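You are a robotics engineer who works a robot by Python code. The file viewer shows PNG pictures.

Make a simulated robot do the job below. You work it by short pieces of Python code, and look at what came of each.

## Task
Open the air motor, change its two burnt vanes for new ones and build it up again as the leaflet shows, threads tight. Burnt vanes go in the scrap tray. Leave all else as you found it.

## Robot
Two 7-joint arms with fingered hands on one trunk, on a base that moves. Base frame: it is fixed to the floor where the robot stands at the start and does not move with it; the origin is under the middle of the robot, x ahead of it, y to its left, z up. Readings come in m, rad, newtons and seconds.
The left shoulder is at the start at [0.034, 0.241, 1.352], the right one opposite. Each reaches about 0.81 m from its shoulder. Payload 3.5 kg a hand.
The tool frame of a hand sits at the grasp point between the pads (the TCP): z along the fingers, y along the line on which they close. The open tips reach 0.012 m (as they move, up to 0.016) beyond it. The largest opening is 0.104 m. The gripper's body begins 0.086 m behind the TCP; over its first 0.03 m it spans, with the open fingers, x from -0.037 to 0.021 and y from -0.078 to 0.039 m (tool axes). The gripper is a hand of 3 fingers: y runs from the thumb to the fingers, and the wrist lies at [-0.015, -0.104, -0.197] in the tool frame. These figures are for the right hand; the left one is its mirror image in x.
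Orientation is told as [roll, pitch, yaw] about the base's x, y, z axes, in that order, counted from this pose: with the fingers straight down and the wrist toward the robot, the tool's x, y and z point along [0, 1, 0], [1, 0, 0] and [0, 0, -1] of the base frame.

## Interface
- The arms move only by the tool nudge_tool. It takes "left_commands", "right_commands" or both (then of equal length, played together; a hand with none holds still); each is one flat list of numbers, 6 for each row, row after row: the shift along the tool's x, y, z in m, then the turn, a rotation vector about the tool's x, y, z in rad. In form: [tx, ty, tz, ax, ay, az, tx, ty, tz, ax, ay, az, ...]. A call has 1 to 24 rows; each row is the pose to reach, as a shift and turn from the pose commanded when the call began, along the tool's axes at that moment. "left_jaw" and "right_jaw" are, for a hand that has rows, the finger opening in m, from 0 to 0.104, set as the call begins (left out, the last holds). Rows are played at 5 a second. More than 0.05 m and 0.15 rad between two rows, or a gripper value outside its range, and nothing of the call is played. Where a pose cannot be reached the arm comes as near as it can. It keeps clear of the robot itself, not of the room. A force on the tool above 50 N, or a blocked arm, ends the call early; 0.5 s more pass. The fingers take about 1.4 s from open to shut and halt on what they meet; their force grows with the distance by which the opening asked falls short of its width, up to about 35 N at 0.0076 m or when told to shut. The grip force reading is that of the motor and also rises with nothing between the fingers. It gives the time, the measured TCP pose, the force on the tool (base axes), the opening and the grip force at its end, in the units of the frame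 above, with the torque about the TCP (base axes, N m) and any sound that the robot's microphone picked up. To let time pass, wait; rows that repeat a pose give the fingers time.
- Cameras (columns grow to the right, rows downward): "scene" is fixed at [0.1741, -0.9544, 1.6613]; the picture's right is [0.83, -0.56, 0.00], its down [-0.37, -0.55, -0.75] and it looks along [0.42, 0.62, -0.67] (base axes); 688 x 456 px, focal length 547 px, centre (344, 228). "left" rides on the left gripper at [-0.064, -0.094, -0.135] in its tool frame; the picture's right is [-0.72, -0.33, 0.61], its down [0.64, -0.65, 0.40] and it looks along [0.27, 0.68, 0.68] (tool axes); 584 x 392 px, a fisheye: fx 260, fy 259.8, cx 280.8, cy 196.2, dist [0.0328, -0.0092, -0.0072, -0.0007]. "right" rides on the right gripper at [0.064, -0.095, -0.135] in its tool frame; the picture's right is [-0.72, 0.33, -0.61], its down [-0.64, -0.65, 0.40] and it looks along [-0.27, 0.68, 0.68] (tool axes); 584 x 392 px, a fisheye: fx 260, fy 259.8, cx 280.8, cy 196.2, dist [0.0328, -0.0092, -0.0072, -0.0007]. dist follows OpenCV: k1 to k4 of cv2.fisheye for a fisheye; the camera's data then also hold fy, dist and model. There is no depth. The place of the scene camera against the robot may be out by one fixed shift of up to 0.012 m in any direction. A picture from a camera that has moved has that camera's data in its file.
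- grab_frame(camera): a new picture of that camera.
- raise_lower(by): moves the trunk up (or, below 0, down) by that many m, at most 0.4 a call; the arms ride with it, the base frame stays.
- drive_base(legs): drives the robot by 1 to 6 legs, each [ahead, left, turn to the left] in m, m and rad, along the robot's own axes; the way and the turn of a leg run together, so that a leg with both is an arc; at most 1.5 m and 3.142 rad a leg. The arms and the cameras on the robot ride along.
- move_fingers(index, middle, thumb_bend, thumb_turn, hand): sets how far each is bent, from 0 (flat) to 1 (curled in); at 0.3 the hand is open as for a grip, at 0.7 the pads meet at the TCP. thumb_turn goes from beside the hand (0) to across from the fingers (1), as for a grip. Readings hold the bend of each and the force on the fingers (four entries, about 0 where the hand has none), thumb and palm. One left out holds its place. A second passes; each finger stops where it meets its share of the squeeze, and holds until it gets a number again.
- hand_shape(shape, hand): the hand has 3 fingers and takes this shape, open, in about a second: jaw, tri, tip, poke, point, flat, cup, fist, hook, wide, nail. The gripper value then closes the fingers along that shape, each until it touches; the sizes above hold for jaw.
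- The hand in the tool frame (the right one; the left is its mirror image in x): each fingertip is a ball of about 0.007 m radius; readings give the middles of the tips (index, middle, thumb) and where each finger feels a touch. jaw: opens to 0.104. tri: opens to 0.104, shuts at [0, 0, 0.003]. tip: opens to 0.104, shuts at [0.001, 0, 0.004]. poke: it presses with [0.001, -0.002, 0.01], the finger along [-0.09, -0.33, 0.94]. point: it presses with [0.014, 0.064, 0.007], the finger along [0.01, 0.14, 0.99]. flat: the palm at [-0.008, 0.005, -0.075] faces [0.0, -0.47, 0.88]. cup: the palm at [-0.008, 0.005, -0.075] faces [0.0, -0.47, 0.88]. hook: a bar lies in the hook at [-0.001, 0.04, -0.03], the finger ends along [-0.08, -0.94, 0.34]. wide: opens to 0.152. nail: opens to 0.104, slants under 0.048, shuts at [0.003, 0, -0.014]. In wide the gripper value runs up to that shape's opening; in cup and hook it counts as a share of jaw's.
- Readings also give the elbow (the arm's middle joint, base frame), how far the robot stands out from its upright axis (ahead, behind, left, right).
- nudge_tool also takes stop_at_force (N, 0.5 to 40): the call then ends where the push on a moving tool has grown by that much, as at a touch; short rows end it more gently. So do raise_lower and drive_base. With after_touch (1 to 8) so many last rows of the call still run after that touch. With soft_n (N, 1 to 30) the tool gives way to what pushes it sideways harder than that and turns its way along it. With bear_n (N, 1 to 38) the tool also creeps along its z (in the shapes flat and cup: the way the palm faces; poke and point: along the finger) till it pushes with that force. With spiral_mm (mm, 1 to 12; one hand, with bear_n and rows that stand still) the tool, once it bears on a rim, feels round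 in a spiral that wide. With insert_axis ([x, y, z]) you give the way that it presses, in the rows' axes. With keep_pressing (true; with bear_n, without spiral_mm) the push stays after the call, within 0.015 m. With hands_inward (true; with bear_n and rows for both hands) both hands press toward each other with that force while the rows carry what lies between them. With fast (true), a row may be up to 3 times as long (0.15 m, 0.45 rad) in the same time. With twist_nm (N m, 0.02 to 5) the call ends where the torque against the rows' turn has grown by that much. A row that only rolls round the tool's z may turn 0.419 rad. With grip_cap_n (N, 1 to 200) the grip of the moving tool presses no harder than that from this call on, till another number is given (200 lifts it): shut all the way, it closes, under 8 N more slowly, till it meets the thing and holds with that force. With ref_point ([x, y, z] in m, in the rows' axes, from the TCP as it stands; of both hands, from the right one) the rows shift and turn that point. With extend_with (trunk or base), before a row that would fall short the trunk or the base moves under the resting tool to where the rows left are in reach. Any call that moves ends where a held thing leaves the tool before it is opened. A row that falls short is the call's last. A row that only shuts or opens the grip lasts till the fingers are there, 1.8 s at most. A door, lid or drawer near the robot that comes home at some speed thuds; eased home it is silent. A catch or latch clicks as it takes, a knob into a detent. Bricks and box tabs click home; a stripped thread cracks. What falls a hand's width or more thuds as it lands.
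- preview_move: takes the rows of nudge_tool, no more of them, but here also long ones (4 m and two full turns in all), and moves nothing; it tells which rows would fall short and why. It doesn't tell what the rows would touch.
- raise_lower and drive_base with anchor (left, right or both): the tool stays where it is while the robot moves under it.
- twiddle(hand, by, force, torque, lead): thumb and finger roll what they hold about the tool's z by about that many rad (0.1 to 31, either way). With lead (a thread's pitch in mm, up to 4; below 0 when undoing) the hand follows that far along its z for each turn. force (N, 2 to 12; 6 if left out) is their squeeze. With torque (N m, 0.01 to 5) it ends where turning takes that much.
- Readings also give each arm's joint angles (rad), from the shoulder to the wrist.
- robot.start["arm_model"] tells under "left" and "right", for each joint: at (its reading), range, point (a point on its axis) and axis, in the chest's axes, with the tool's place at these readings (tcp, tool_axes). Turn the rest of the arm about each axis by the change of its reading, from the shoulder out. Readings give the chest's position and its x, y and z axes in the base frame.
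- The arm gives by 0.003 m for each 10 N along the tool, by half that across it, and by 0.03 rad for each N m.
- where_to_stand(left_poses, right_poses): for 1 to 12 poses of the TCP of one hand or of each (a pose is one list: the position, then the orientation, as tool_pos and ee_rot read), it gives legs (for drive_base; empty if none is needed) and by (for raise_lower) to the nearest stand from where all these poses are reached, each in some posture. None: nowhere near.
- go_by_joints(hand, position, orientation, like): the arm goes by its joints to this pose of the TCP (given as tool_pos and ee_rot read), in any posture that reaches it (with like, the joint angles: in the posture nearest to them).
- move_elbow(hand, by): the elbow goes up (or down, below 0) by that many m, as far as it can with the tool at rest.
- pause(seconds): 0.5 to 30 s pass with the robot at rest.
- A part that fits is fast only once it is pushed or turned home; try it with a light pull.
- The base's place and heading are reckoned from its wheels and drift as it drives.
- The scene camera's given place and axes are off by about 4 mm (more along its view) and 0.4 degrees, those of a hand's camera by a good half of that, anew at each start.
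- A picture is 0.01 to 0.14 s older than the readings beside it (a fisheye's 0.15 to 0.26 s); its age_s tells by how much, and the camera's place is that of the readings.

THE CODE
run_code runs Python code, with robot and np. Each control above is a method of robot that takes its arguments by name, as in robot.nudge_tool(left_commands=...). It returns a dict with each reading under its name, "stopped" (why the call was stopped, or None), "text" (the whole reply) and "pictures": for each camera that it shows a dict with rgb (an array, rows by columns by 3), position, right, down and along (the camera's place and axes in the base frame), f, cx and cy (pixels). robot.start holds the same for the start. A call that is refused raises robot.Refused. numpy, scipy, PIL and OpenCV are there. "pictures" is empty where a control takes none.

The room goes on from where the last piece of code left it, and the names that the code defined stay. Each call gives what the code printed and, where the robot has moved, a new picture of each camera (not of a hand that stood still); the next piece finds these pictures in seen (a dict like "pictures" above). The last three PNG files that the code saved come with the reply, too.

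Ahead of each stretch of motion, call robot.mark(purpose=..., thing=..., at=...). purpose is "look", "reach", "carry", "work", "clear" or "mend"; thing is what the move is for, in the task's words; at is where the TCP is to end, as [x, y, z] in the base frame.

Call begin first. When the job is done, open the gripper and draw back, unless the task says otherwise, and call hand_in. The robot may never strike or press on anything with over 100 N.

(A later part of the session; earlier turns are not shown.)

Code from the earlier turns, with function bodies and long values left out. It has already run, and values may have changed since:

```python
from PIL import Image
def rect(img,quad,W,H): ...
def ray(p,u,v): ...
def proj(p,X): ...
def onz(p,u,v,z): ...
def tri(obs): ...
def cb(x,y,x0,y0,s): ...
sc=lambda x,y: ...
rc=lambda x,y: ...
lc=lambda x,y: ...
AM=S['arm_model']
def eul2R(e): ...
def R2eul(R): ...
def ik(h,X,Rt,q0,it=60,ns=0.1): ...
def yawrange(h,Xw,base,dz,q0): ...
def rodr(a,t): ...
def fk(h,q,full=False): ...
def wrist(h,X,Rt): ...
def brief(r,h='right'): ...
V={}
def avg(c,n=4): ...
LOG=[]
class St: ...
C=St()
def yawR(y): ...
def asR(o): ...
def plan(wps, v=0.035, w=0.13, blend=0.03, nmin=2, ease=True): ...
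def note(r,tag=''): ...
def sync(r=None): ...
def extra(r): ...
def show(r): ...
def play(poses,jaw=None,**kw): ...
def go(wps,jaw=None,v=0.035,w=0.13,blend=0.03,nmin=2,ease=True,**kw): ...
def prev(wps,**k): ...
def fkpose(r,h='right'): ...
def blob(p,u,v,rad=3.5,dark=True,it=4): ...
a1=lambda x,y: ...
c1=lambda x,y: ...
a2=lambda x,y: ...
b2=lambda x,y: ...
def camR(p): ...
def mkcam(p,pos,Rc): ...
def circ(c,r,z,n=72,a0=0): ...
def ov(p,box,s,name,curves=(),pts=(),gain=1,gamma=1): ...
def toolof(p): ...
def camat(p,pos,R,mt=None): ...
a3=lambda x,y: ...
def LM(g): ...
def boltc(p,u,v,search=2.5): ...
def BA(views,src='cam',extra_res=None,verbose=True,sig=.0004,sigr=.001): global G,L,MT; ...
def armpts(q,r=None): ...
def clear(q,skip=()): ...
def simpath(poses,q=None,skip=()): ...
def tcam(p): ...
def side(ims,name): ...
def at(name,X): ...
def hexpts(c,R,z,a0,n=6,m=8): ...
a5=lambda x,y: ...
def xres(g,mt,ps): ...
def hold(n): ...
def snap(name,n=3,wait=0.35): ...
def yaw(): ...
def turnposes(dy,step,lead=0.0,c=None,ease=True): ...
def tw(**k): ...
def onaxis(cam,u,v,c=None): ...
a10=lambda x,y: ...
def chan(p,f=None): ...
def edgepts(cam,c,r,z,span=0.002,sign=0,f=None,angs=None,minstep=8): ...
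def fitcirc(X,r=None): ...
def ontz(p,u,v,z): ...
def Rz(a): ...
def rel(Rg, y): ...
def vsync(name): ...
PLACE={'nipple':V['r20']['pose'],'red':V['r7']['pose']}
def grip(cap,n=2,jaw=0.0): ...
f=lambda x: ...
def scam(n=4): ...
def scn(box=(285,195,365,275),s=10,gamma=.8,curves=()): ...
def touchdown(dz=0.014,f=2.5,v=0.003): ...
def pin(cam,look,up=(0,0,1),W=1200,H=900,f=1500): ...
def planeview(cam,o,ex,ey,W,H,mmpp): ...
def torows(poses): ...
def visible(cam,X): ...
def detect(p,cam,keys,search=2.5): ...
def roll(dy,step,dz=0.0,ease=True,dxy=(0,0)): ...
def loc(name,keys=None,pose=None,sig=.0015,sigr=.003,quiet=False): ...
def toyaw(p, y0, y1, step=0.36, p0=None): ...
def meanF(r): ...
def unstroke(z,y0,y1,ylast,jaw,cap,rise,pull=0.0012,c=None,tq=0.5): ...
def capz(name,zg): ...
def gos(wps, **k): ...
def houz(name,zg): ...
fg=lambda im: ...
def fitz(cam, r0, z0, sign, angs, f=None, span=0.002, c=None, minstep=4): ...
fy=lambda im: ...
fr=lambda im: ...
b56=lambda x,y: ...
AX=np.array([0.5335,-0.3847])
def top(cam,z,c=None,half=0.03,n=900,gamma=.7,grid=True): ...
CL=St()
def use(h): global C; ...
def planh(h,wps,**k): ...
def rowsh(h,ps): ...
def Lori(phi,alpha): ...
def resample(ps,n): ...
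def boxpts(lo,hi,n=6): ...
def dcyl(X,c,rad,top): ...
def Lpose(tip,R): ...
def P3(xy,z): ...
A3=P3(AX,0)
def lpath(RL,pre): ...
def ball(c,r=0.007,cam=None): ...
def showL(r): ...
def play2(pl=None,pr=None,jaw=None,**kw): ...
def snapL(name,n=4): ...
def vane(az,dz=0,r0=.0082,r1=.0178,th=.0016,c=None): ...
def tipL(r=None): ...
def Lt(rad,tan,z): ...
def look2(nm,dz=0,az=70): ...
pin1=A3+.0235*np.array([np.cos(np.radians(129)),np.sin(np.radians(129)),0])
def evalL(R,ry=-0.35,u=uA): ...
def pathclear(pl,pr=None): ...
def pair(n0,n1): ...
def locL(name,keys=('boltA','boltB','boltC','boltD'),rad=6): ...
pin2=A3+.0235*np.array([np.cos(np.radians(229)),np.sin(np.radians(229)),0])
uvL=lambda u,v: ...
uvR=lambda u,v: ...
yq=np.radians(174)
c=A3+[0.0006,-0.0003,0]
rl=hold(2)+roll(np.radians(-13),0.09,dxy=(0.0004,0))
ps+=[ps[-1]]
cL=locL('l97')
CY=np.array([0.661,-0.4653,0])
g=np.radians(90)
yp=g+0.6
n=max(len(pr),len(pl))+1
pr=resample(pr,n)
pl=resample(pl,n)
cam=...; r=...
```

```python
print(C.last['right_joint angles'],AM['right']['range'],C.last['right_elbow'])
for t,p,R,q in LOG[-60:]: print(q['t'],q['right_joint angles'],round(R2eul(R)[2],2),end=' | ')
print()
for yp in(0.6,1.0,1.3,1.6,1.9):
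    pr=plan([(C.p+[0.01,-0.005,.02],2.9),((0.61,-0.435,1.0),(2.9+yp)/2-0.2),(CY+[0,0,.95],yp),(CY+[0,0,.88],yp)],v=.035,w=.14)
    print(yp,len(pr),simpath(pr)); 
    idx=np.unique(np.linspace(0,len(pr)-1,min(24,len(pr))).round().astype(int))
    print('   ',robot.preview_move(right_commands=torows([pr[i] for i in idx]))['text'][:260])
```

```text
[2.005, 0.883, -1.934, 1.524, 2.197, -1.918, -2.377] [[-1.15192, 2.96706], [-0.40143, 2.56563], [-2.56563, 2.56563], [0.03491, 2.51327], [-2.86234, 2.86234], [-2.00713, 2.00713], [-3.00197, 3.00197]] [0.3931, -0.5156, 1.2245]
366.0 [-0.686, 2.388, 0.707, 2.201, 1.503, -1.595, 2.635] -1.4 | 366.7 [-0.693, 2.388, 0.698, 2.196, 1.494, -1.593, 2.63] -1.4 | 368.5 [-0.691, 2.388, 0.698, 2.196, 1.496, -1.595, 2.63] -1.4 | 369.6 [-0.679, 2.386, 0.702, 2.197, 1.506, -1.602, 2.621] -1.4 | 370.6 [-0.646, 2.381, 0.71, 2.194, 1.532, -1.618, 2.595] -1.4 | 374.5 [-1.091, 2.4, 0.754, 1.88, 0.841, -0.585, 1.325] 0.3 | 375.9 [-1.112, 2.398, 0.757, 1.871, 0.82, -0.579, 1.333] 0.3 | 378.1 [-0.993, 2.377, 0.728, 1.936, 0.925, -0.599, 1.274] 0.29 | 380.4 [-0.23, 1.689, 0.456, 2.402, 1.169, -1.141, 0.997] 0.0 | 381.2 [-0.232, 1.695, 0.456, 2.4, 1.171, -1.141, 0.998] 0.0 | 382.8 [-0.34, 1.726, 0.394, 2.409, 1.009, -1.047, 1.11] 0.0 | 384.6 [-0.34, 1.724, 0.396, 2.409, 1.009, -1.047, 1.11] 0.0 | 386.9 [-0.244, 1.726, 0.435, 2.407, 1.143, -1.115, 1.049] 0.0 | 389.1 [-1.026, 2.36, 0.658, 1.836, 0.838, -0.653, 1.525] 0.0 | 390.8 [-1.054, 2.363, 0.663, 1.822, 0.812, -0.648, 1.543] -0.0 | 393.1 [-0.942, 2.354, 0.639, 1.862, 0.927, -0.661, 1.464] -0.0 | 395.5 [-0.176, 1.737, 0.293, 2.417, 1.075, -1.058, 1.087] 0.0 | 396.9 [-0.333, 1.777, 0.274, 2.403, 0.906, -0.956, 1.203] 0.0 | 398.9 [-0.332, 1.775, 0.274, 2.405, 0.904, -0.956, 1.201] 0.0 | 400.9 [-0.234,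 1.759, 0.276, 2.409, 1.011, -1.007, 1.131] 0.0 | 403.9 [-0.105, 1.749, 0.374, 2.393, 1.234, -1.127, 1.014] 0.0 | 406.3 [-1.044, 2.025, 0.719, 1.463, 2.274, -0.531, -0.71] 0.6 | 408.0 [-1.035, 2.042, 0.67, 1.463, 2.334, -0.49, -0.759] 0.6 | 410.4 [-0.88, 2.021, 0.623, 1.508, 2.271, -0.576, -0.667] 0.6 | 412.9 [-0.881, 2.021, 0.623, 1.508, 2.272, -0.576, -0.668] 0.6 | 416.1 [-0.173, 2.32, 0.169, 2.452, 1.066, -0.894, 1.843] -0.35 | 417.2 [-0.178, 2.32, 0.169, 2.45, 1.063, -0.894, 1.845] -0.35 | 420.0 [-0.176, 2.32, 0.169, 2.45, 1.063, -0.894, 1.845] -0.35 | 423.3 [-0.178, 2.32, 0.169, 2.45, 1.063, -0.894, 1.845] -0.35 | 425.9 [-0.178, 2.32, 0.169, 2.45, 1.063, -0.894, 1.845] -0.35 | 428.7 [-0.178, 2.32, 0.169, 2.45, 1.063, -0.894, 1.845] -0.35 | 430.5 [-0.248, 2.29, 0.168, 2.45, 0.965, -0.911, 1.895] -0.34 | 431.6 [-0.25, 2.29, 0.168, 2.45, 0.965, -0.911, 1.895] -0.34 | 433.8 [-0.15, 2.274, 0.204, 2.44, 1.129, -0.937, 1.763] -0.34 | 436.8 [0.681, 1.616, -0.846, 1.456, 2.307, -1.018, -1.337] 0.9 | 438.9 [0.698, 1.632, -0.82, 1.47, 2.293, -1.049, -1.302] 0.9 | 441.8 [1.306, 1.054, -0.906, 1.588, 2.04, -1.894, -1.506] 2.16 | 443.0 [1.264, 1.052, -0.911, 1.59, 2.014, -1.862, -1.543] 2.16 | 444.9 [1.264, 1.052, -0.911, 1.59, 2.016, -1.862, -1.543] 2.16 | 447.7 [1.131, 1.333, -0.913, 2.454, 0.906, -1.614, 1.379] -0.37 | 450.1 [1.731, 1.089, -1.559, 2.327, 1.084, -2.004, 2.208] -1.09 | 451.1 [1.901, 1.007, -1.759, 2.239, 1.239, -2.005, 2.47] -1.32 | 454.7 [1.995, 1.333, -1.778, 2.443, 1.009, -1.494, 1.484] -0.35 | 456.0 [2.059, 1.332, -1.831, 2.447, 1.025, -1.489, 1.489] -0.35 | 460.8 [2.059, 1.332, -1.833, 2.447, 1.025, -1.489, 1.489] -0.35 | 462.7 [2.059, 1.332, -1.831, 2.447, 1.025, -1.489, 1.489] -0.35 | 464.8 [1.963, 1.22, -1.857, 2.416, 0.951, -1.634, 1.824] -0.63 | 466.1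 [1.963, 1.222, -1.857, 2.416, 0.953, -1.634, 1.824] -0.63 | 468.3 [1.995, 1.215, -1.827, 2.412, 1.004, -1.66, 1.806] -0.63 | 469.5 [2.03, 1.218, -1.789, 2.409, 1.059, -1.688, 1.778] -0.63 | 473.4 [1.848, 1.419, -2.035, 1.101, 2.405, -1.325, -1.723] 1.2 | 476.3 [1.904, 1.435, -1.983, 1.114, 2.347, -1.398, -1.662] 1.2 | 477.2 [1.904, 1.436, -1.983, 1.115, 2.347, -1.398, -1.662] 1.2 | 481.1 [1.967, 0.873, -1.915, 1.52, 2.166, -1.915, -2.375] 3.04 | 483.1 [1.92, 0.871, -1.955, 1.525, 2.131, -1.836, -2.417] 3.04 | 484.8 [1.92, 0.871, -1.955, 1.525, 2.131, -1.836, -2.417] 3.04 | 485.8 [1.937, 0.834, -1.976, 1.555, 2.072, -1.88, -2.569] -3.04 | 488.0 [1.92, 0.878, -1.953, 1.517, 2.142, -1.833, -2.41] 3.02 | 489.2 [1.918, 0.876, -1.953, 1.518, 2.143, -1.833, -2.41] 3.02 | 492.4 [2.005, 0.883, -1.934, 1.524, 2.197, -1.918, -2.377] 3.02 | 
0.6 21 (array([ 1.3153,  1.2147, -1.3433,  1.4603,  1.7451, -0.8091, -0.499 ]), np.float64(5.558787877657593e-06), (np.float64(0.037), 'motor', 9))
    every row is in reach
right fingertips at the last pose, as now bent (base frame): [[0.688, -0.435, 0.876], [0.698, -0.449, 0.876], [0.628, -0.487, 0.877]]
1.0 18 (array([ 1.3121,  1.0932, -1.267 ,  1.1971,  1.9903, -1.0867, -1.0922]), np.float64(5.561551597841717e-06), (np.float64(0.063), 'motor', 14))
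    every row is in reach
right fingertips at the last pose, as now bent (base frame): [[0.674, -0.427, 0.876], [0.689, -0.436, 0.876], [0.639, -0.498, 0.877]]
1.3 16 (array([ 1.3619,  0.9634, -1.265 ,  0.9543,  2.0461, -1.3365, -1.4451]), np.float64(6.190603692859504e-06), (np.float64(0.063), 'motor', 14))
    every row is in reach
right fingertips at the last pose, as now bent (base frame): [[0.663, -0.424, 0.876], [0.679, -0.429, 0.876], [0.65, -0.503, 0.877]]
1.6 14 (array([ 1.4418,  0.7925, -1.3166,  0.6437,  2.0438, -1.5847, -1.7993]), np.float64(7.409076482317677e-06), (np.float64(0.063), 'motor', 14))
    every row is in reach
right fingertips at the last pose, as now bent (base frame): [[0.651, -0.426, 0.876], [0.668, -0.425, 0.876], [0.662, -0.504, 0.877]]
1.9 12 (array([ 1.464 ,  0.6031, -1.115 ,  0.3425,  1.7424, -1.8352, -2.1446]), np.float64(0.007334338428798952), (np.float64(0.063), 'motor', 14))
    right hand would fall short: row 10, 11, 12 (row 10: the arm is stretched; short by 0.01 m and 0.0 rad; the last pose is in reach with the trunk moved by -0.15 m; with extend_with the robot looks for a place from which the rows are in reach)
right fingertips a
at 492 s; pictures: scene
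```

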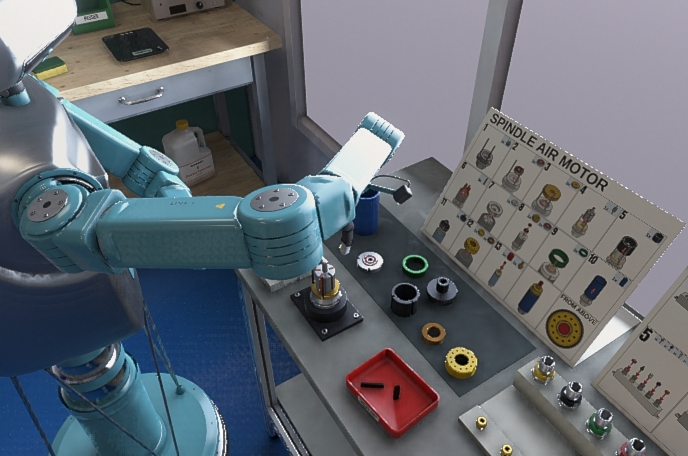

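```python
g=0.33; yp=g+0.6
pr=plan([(C.p+[0.01,-0.005,.02],2.9),((0.61,-0.435,1.0),1.7),(CY+[0,0,.95],yp),(CY+[0,0,.915],yp)],v=.035,w=.14)
pl=planh('l',[(CL.p+[0.005,0.03,0.02],None),(CL.p+[0.01,0.11,0.03],None)],v=.014)
n=max(len(pr),len(pl))+1; pr=resample(pr,n); pl=resample(pl,n)
print(n,simpath(pr)[1:],pathclear(pl,pr), pathclear([pl[-1]],[(A3+[0,0,.9455],yawR(g))]))
r=robot.preview_move(left_commands=rowsh('l',pl),right_commands=rowsh('r',pr)); print(r['text'])
if r['text'].startswith('every row'):
    robot.mark(purpose='reach',thing='cylinder',at=[0.661,-0.4653,0.88])
    r=play2(pl,pr,jaw=0.066)
    snap('r98',wait=0); loc('r98'); cam=V['r98']['cam']
    top(cam,.893,c=CY,half=.035).save('a.png')
    c72=V['r72']['cam']; print(V['r72']['pose'][0]); Image.fromarray(np.clip(255*(pin(c72,A3+[0,0,.97],W=900,H=900,f=1300)/255.)**.6,0,255).astype(np.uint8)).save('b.png')
```

```text
19 (np.float64(5.5479411684963496e-06), (np.float64(0.063), 'motor', 14)) ((0.0205, 'nip', 9, 2), (0.0588, 6, 0, 0)) ((0.0465, 'red', 9, 0), (0.1202, 13, 12, 0))
every row is in reach
left fingertips at the last pose, as now bent (base frame): [[0.561, -0.239, 0.969], [0.536, -0.194, 0.975], [0.54, -0.205, 0.987]]
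right fingertips at the last pose, as now bent (base frame): [[0.677, -0.428, 0.911], [0.691, -0.438, 0.911], [0.637, -0.497, 0.912]]
t 496.4 stop: None | pos [ 0.6595 -0.4641  0.9144] rot [0.007, -0.007, 0.934] | F [-0.6, 0.3, -0.6] T [0.01, 0.03, -0.01] | w 0.0645 gf 0.0
   meas-cmd mm [-1.5  1.2 -0.6] ff [0.0, 0.0, 0.1, 0.0, 0.1, 0.1] left joints allow a turn about the tool's z of: [4.538, -1.047] / right joints allow a turn about the tool's z of: [0.524, -0.873]
t 496.4 stop: None | pos [ 0.5602 -0.2352  0.9678] rot [-1.216, -0.081, 0.461] | F [-0.8, -0.4, -0.5] T [0.0, 0.07, 0.01] | w 0.0001 gf 0.0
   L meas-cmd mm [-0.  -1.8 -0.3] ff [0.0, 0.0, 0.0, 0.0, 0.0, 0.1] tip [-0.0027, 0.0004, 0.0026] meanF None touch None
r98 vis pos [ 0.66   -0.4656  0.9163] eul [ 0.0086 -0.0057  0.9319] vis-cmd [-1.  -0.3  1.3] vis-meas [ 0.5 -1.5  1.9] {'boltB': 0.1, 'boltC': 0.2}
[ 0.5347 -0.3854  1.0241]
at 496 s; pictures: scene, right, left, a.png, b.png
```

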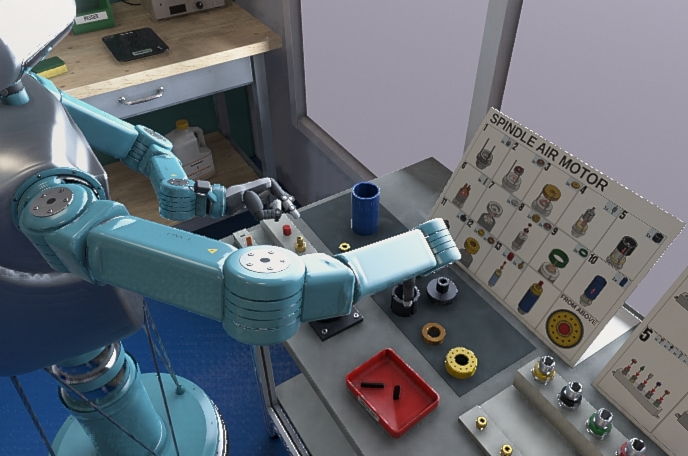

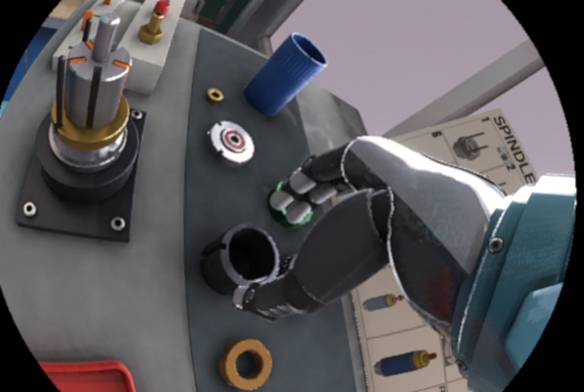

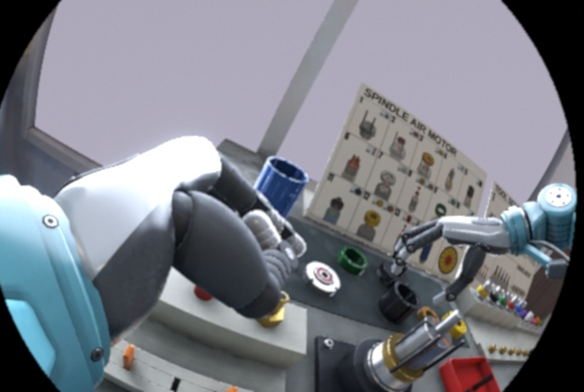

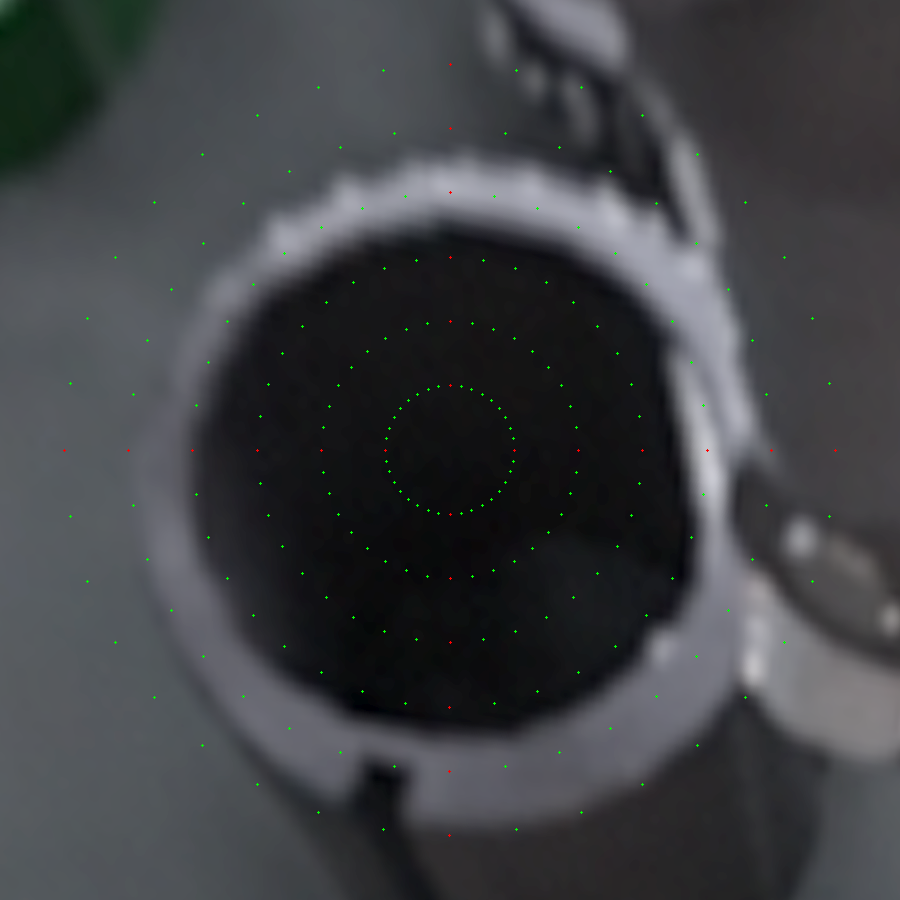

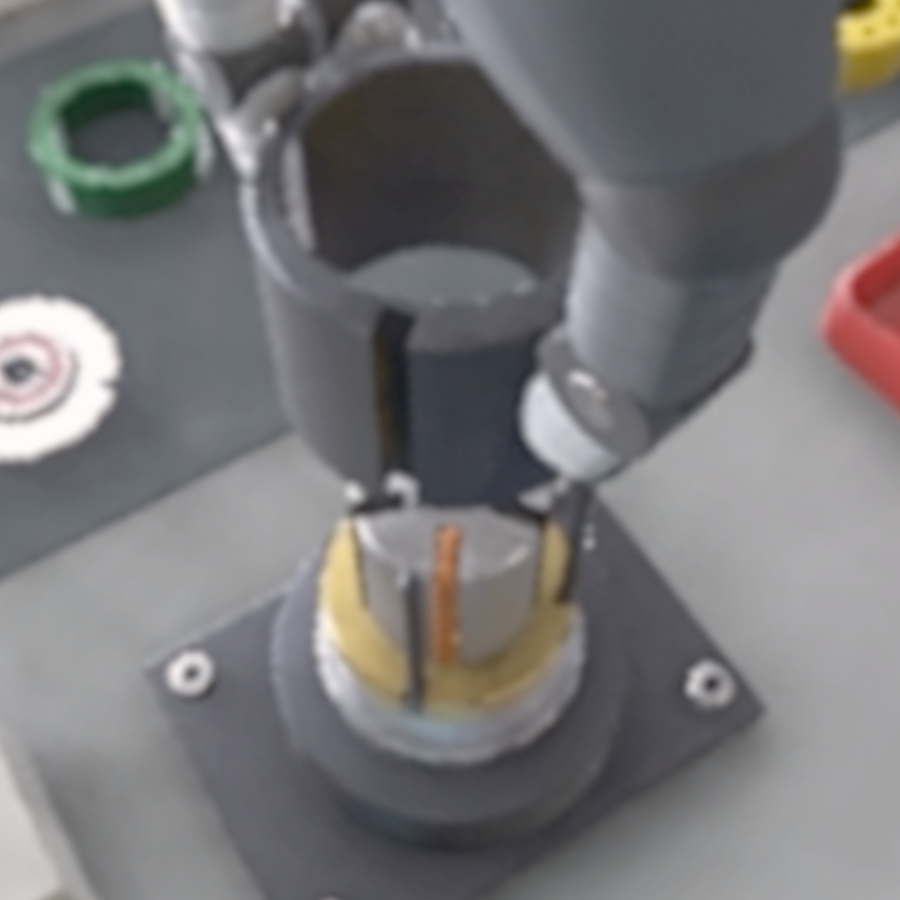

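```python
p=V['r98']; camm=camat(p,np.array(p['r']['right_tool_pos']),eul2R(p['r']['right_ee_rot']))
u=proj(camm,CY+[0,0,.885]).round().astype(int)
ov(camm,(u[0]-60,u[1]-55,u[0]+60,u[1]+55),8,'a.png',curves=[circ(CY+[-.002,.0012,0],.0253,.893),circ(CY+[-.002,.0012,0],.0253,.853)],gamma=.6)
```

```text
at 496 s; pictures: a.png
```

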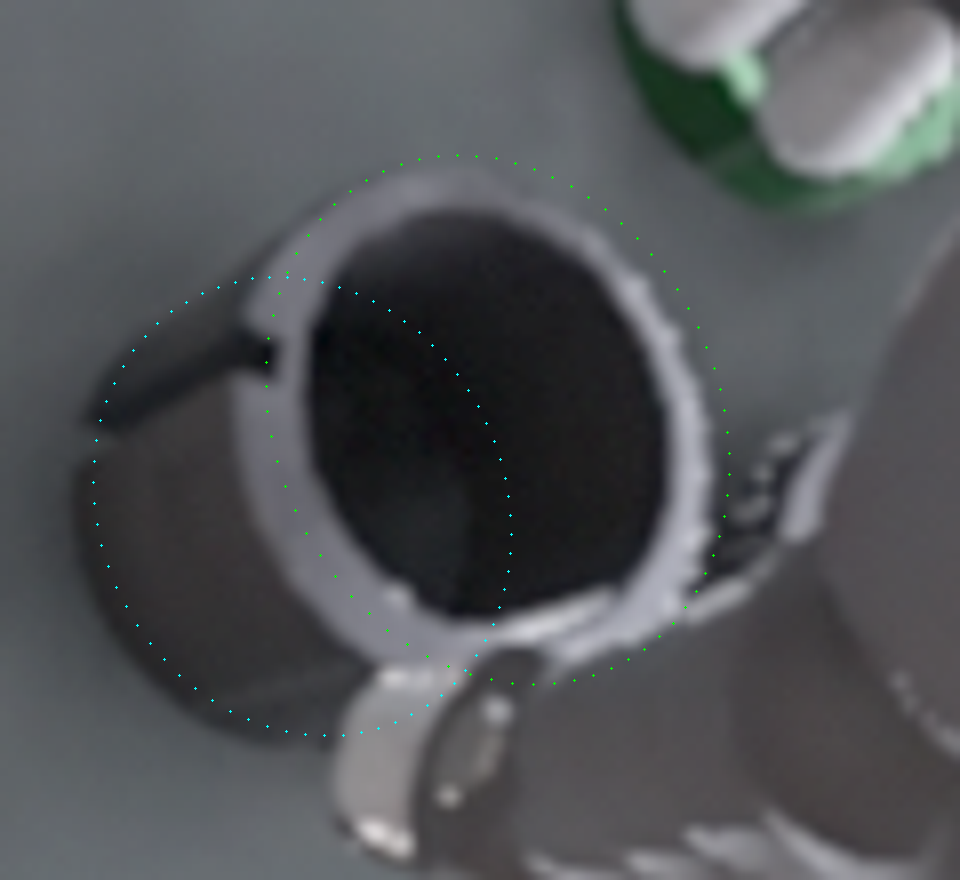

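```python
sync(); CY=np.array([0.6582,-0.4646,0])
r=gos([(CY+[0,0,.9],yp),(CY+[0,0,.881],yp)],v=.012,stop_at_force=4)
if not r['stopped']:
    r=grip(13,n=3); snap('r99',wait=0); loc('r99')
    robot.mark(purpose='carry',thing='cylinder',at=[float(x) for x in A3+[0,0,.9455]])
    wp=[(C.p+[0,0,.04],yp),((0.635,-0.45,1.0),0.8),((0.575,-0.41,1.035),0.45),(A3+[0,0,1.03],g),(A3+[0,0,1.017],g)]
    print(simpath(plan(wp))[1:]); q=prev(wp)
    if q['text'].startswith('every row'):
        ps=plan(wp,v=.028); r=play(ps+[ps[-1]]*2); print(r.get('right_touch'),meanF(r))
        snap('r100',wait=0); loc('r100'); cam=V['r100']['cam']; snapL('l100'); cL=locL('l100')
        Image.fromarray(np.clip(255*(pin(cam,A3+[0,0,.99],W=900,H=900,f=1200)/255.)**.6,0,255).astype(np.uint8)).save('a.png')
        Image.fromarray(np.clip(255*(pin(cL,A3+[0,0,.98],W=900,H=900,f=1500)/255.)**.6,0,255).astype(np.uint8)).save('b.png')
```

```text
t 498.2 stop: None | pos [ 0.6596 -0.4661  0.8808] rot [-0.001, 0.003, 0.935] | F [0.5, 0.2, 0.5] T [0.0, 0.0, 0.01] | w 0.0645 gf 0.0
   meas-cmd mm [ 1.4 -1.5 -0.2] ff [0.1, 0.0, 0.1, 0.1, 0.1, 0.0] right joints allow a turn about the tool's z of: [0.349, -0.873]
t 499.9 stop: None | pos [ 0.6596 -0.4663  0.8809] rot [-0.001, 0.002, 0.935] | F [-0.6, -1.2, 0.2] T [0.05, -0.03, -0.03] | w 0.0431 gf 12.9
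   meas-cmd mm [ 1.4 -1.7 -0.1] ff [6.0, 6.8, 0.0, 0.0, 12.8, 0.0] right joints allow a turn about the tool's z of: [0.349, -0.873]
   tips [[0.0078, 0.0287, 0.0043], [-0.0095, 0.0276, 0.0036], [0.0, -0.0308, 0.0031]] touch [[0.0086, 0.0236, 0.0045], [-0.007, 0.0222, 0.004], [0.0012, -0.0257, 0.0035]]
r99 vis pos [ 0.6587 -0.4664  0.8797] eul [-0.0016  0.0017  0.9353] vis-cmd [ 0.5 -1.8 -1.3] vis-meas [-0.9 -0.1 -1.2] {'boltB': 0.0, 'boltC': 0.0}
(np.float64(6.187439948321865e-05), (np.float64(0.075), 'motor', 14))
10 rows: every row is in reach
right fingertips at the last pose, as now bent (base frame): [[0.559, -0.368, 1.013], [0.564, -0.384, 1.013], [0.505, -0.395, 1.014]]
t 502.7 stop: None | pos [ 0.5343 -0.3859  1.0175] rot [-0.002, -0.001, 0.329] | F [0.0, -0.1, -2.6] T [-0.01, -0.01, 0.03] | w 0.0425 gf 12.8
   meas-cmd mm [ 0.8 -1.2  0.5] ff [5.8, 6.7, 0.1, 0.0, 12.1, 0.0] right joints allow a turn about the tool's z of: [2.269, -3.491]
[[0.0082, 0.0241, 0.0041], [-0.0068, 0.0233, 0.0045], [0.0015, -0.0255, 0.0025]] [ 0.03 -0.24 -2.29]
r100 vis pos [ 0.5343 -0.3853  1.0167] eul [-0.0029 -0.0015  0.3305] vis-cmd [ 0.8 -0.6 -0.3] vis-meas [ 0.   0.6 -0.8] {'boltA': 0.1, 'boltB': 0.0, 'boltD': 0.1, 'slot1': 0.0, 'slot3': 0.1, 'slot5': 0.1}
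{'boltD': [1.6, -0.5]}
[-0.0002  0.0008 -0.0007  0.0017  0.0009  0.0006] [-0.1  0.  -0.1  0.4 -0.4  0.3  0.2  0.1]
at 503 s; pictures: scene, right, a.png, b.png
```

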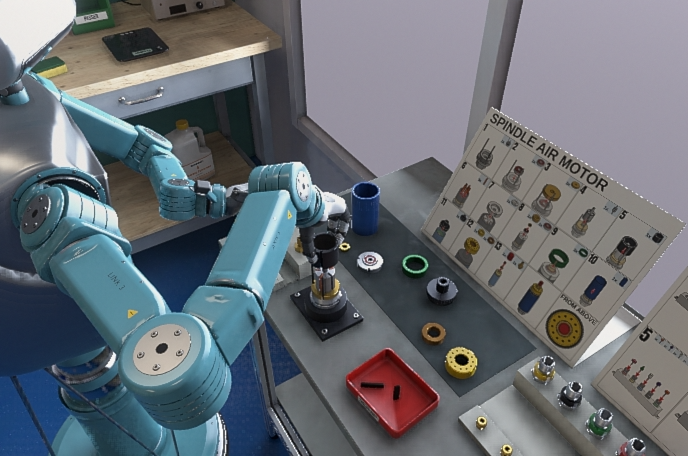

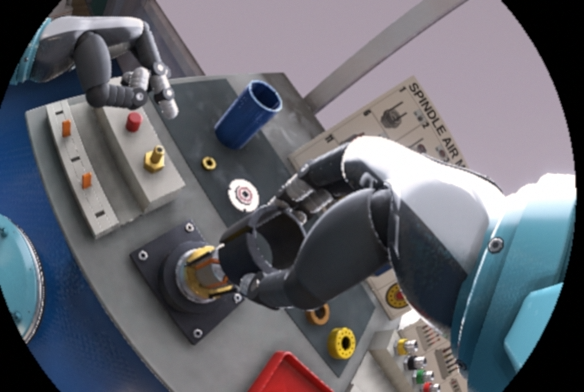

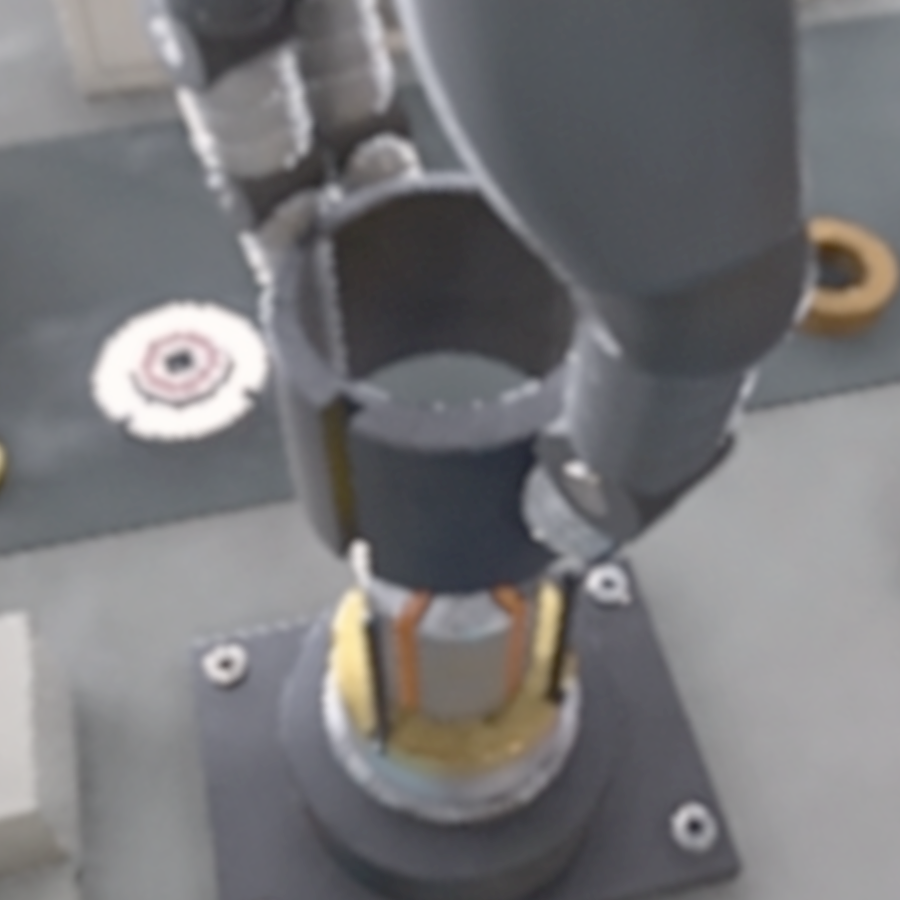

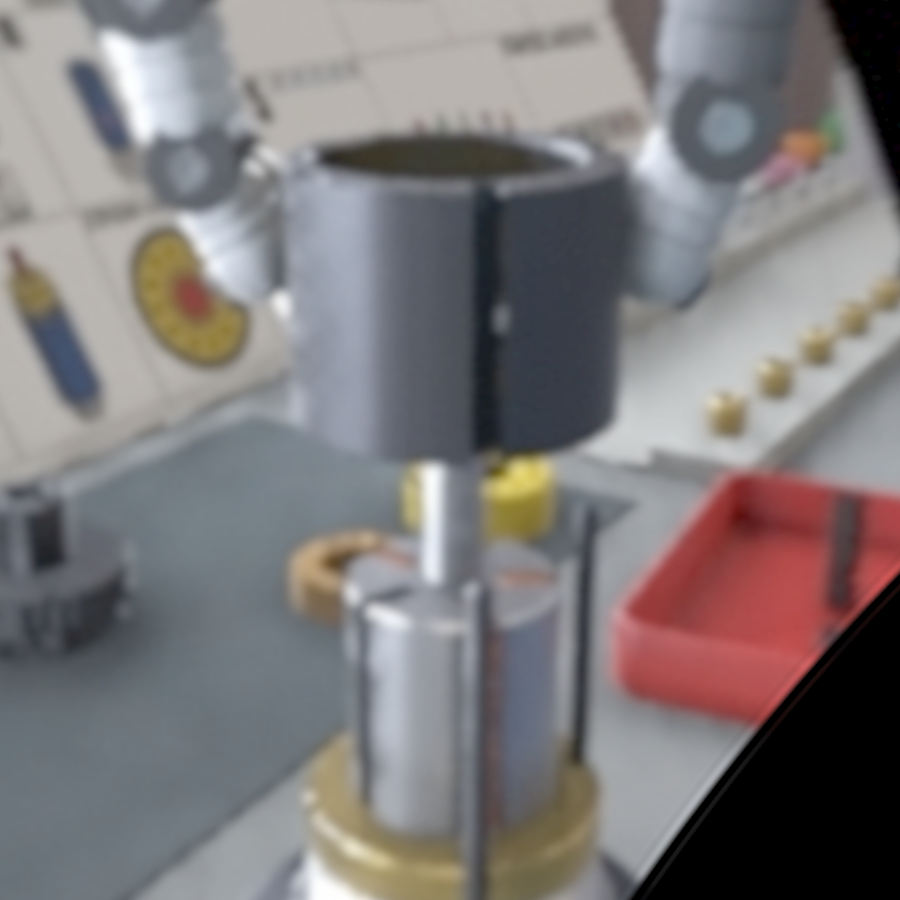

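```python
cam=V['r100']['cam']; cL=V['l100']['cam']
def cylcurves(c,zb,rot=0):
    cs=[circ(c,.0253,zb+.04),circ(c,.0253,zb)]
    gl=[]
    for az in(129,229):
        a=np.radians(az+rot); u=np.array([np.cos(a),np.sin(a),0]); t=np.cross([0,0,1],u)
        for s in(-1,1): gl+=[P3(c,z)+u*.0252+t*s*.002 for z in np.linspace(zb,zb+.04,12)]
    return cs+[np.array(gl)]
pins=np.array([P3(pin1,z) for z in np.linspace(.917,.966,20)]+[P3(pin2,z) for z in np.linspace(.917,.966,20)])
# true pin places from two earlier views
zb=0.989
X=edgepts(cam,AX,.0253,zb+.04,span=.002,angs=list(range(40,120,5))+list(range(140,185,5)),minstep=2); print('top outer',fitcirc(X,.0253)[0][:2]-AX,fitcirc(X))
X=edgepts(cam,AX,.0253,zb,span=.002,sign=1,angs=list(range(140,190,4)),minstep=2); print('bottom',(np.linalg.norm(X[:,:2]-AX,axis=1)*1000).round(1))
u=proj(cam,A3+[0,0,.995]).round().astype(int)
ov(cam,(u[0]-70,u[1]-65,u[0]+70,u[1]+60),8,'a.png',curves=cylcurves(AX,zb)+[pins,circ(AX,.025,.917)],gamma=.55)
u=proj(cL,A3+[0,0,.98]).round().astype(int)
ov(cL,(u[0]-80,u[1]-75,u[0]+75,u[1]+70),7,'b.png',curves=cylcurves(AX,zb)+[pins,circ(AX,.025,.917),circ(AX,.0175,.957)],gamma=.6)
```

```text
top outer [-0.0014  0.0011] (array([ 0.5317, -0.3825,  0.0243]), 13, 0.62)
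bottom [26.3 26.4 26.5 26.6 26.4 26.9 26.6 26.8 26.7 26.5 26.4 26.7 26.7]
at 503 s; pictures: a.png, b.png
```

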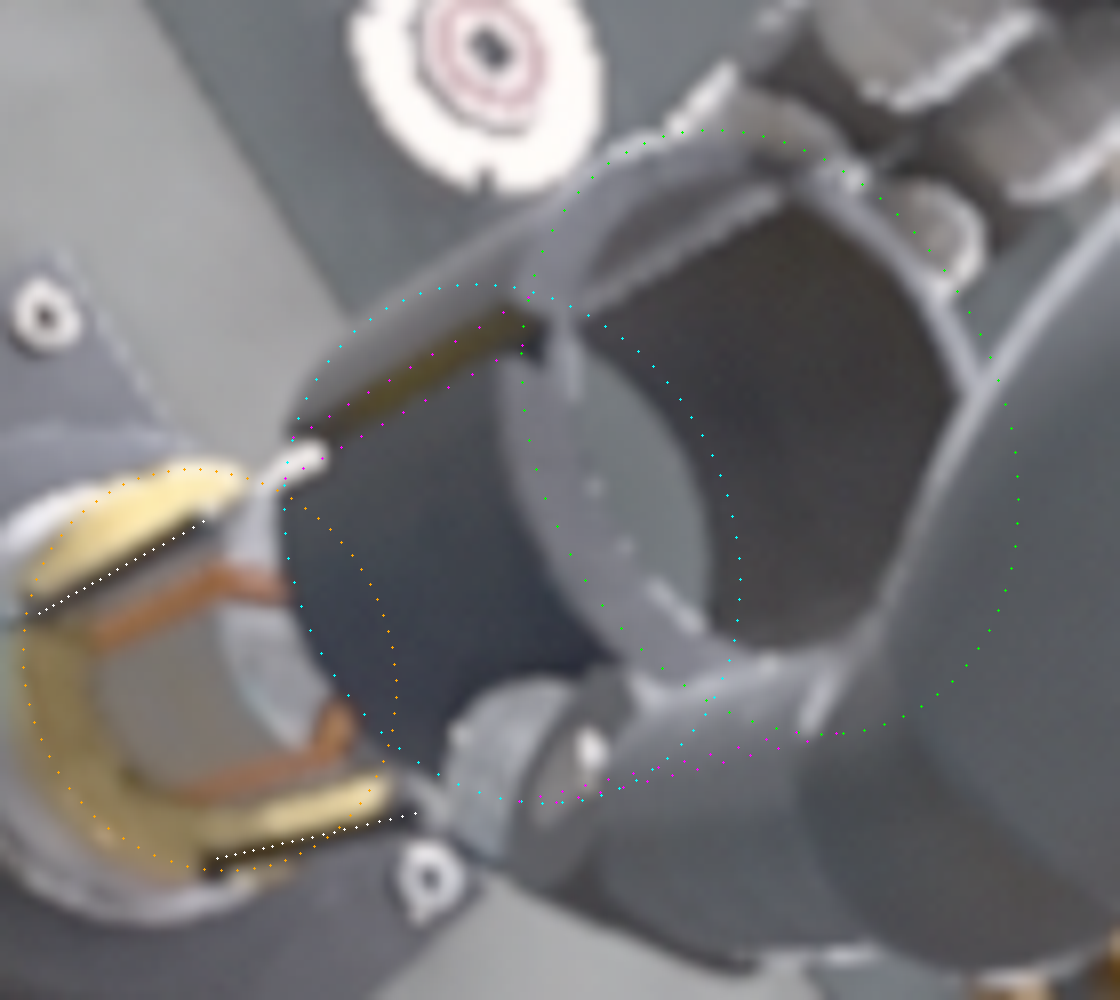

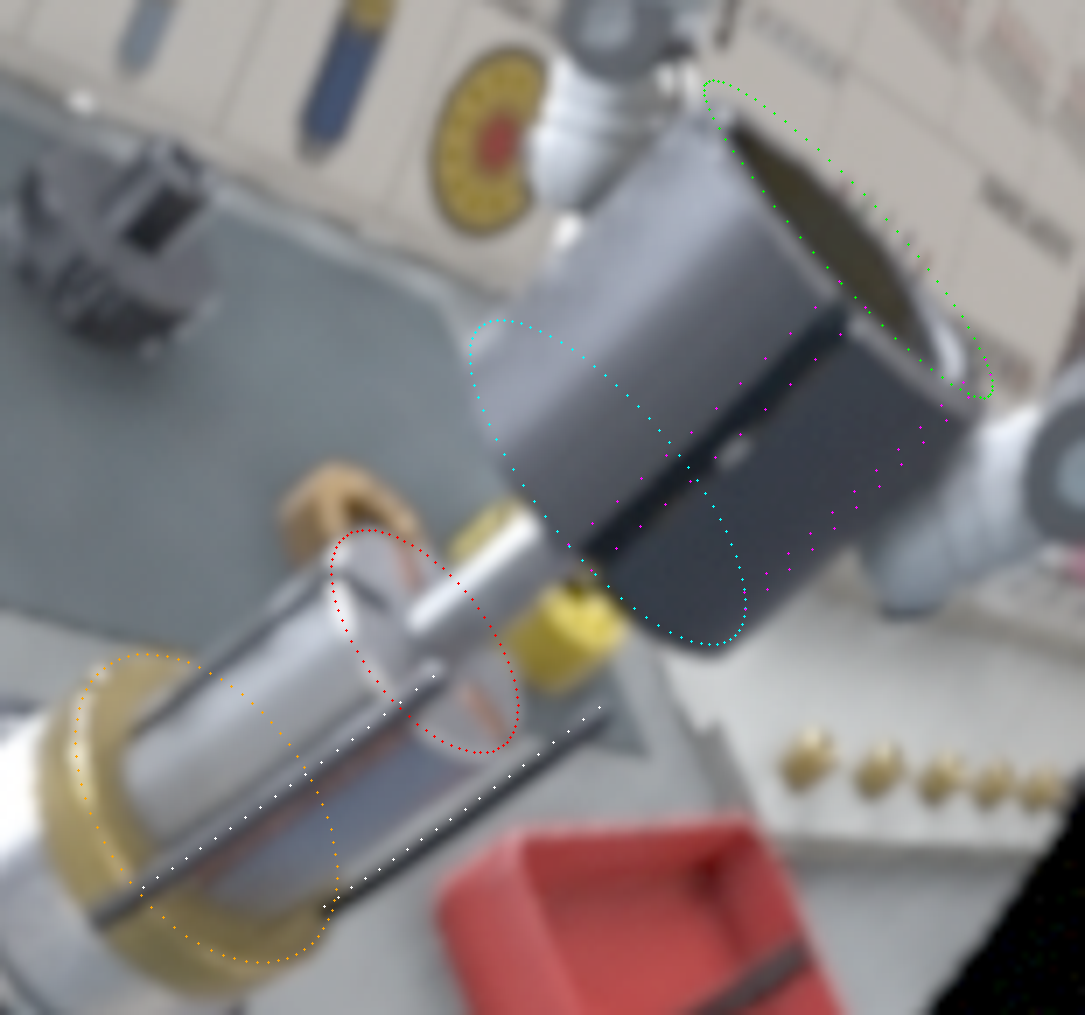

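```python
vsync('r100')
ps=plan([(C.p+[0.0004,0.0003,-0.0200],Rz(np.radians(-0.6))@yawR(yaw()))],v=.007); r=play(ps+[ps[-1]]*2,stop_at_force=3)
def viewcyl(nm,zb):
    snap('r'+nm,wait=0); loc('r'+nm); cam=V['r'+nm]['cam']; snapL('l'+nm); cL=locL('l'+nm)
    Image.fromarray(np.clip(255*(pin(cam,A3+[0,0,.97],W=900,H=900,f=1700)/255.)**.55,0,255).astype(np.uint8)).save('a.png')
    Image.fromarray(np.clip(255*(pin(cL,A3+[0,0,.96],W=900,H=900,f=1900)/255.)**.6,0,255).astype(np.uint8)).save('b.png')
    u=proj(cam,A3+[0,0,.975]).round().astype(int)
    ov(cam,(u[0]-65,u[1]-65,u[0]+70,u[1]+60),8,'c.png',curves=cylcurves(AX,zb)+[pins,circ(AX,.025,.917)],gamma=.55)
viewcyl('101',0.9677)
```

```text
t 504.3 stop: None | pos [ 0.5348 -0.3856  0.996 ] rot [-0.001, 0.001, 0.322] | F [0.5, 0.0, -1.5] T [-0.06, -0.02, 0.04] | w 0.0425 gf 12.9
   meas-cmd mm [ 0.1 -0.6 -0.7] ff [5.8, 6.7, 0.2, 0.0, 12.1, 0.1] right joints allow a turn about the tool's z of: [2.269, -3.491]
r101 vis pos [ 0.5348 -0.3855  0.9964] eul [-0.0021  0.002   0.322 ] vis-cmd [ 0.1 -0.5 -0.3] vis-meas [0.  0.1 0.4] {'boltA': 0.1, 'boltB': 0.1, 'boltD': 0.2, 'slot1': 0.1, 'slot3': 0.0, 'slot5': 0.0}
{'boltD': [1.5, -0.6]}
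[-0.0003  0.0008 -0.0007  0.0016  0.001   0.0005] [-0.1  0.  -0.1  0.4 -0.4  0.3  0.2  0.1]
at 504 s; pictures: scene, right, a.png, b.png, c.png
```

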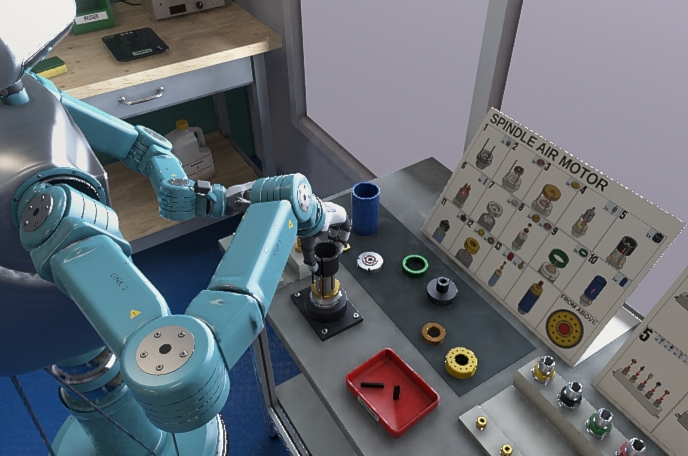

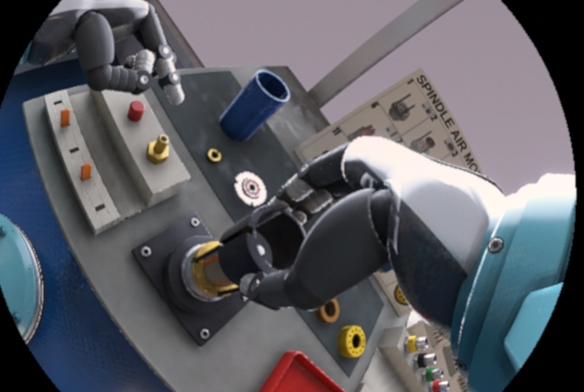

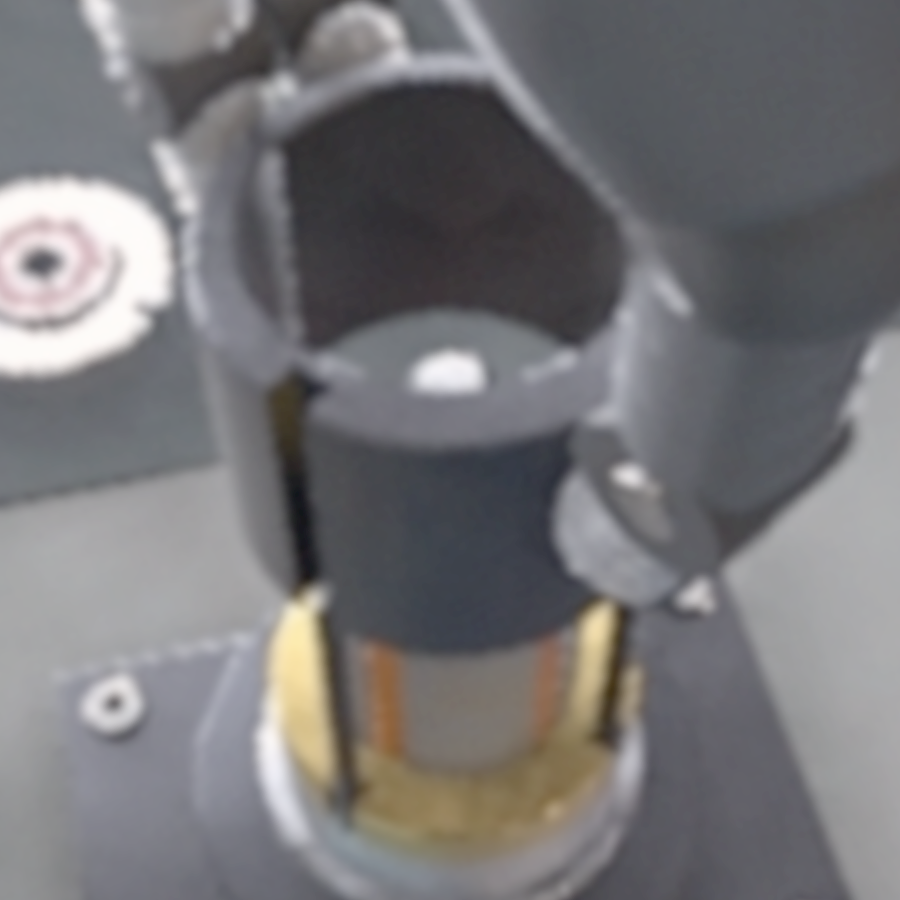

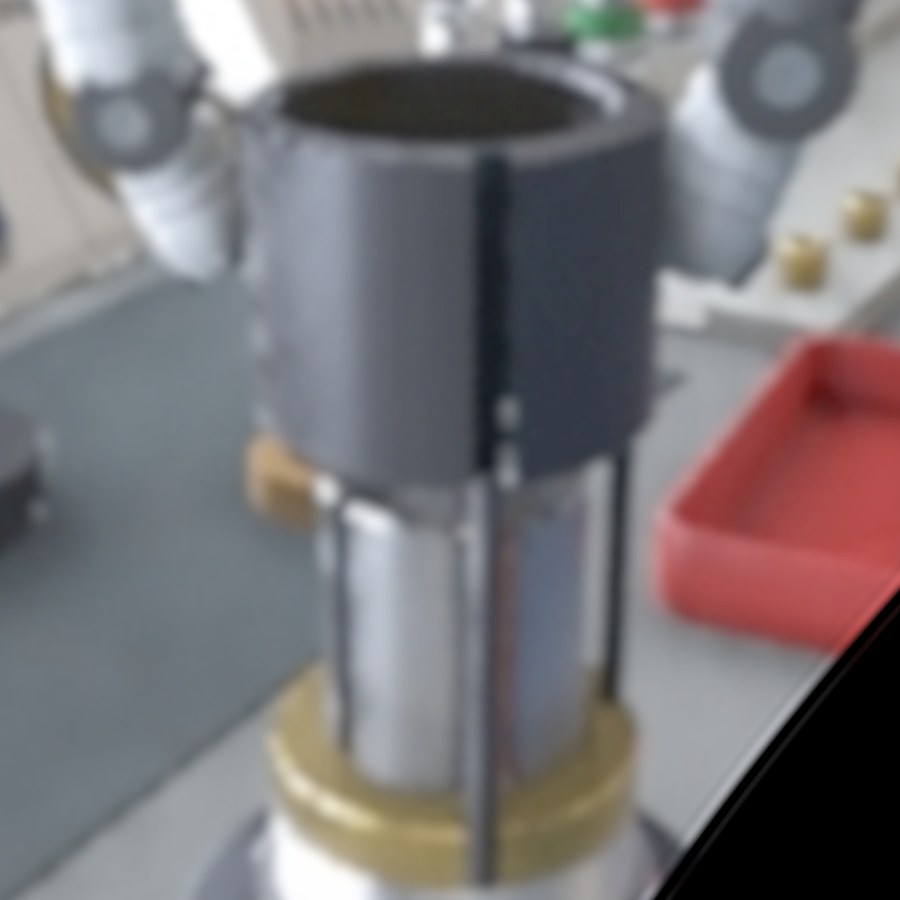

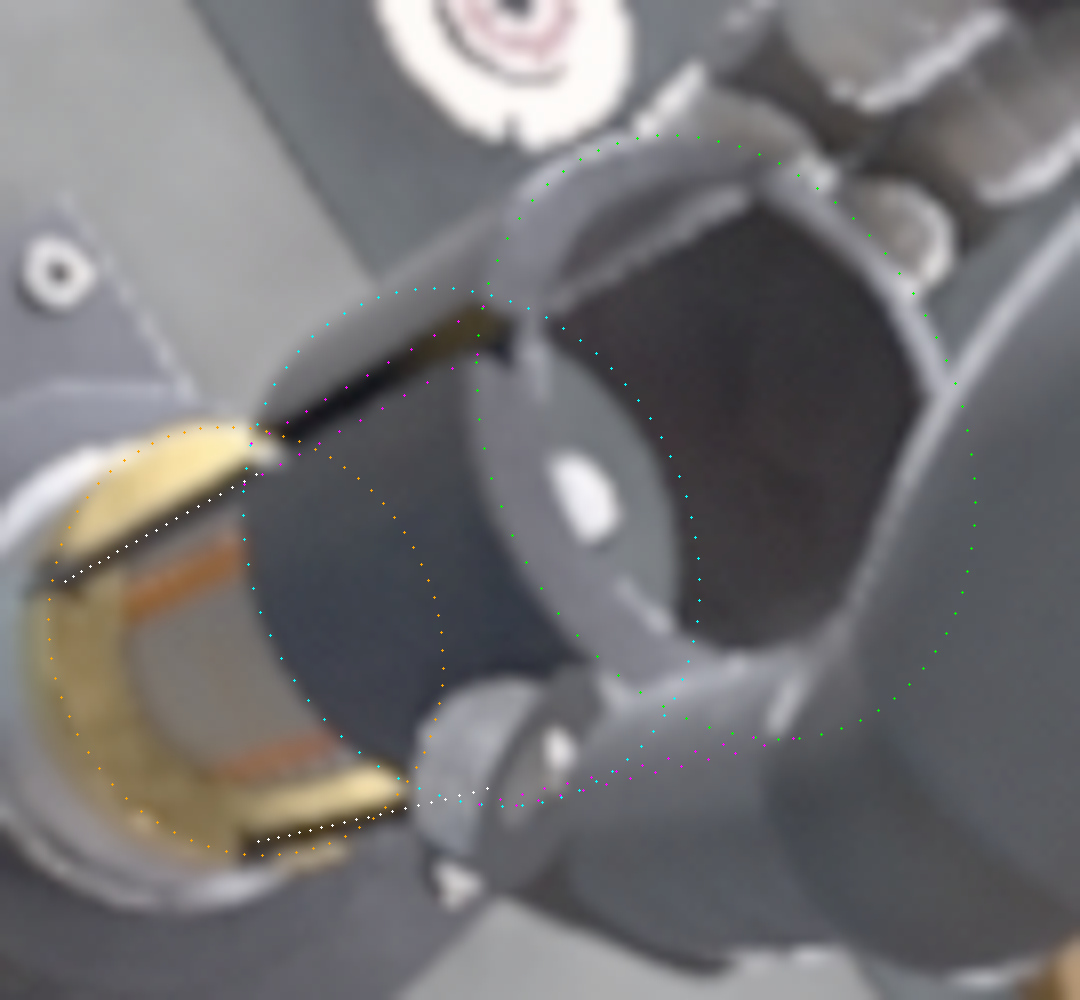

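```python
vsync('r101')
robot.mark(purpose='carry',thing='cylinder',at=[float(x) for x in A3+[0,0,.9455]])
zs=list(np.arange(.002,.0161,.002))+list(np.arange(.020,.0481,.004))+[.050,.0515,.053]
ps=[(C.p+np.array([0.0001,0.0001,0])*min(1,z/.004)+[0,0,-z],C.R.copy()) for z in zs]
r=play(ps,stop_at_force=3.5); print(r.get('right_touch'))
viewcyl('102',r['right_tool_pos'][2]-0.0283)
```

```text
t 508.7 stop: stopped in row 19 (right hand): the force on the tool changed by as much as was asked; the commanded pose now lies on the row's line, as far along as the tool got | pos [ 0.5357 -0.3859  0.9483] rot [-0.001, 0.001, 0.322] | F [-0.3, -1.2, -1.9] T [0.02, -0.01, 0.05] | w 0.0399 gf 13.6
   meas-cmd mm [0. 0. 0.] ff [6.3, 5.4, 0.1, 0.0, 12.0, 0.0] right joints allow a turn about the tool's z of: [2.094, -3.491] / stopped in row 19 (right hand): the force on the tool changed by as much as was asked; the commanded pose now lies on the row's line, as far along as the tool got
[[0.0092, 0.0228, 0.0038], [-0.0064, 0.0218, 0.0056], [-0.0005, -0.0271, 0.003]]
r102 vis pos [ 0.5356 -0.385   0.9476] eul [-0.002  -0.0002  0.3223] vis-cmd [-0.1  0.9 -0.7] vis-meas [-0.1  0.9 -0.7] {'boltA': 0.1, 'boltB': 0.1, 'boltD': 0.1, 'hole1': 0.1, 'slot3': 0.1, 'slot5': 0.1}
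{'boltD': [1.5, -0.7]}
[-0.0003  0.0007 -0.0008  0.0016  0.0011  0.0004] [-0.1  0.  -0.2  0.4 -0.4  0.3  0.2  0.1]
at 509 s; pictures: scene, right, a.png, b.png, c.png
```

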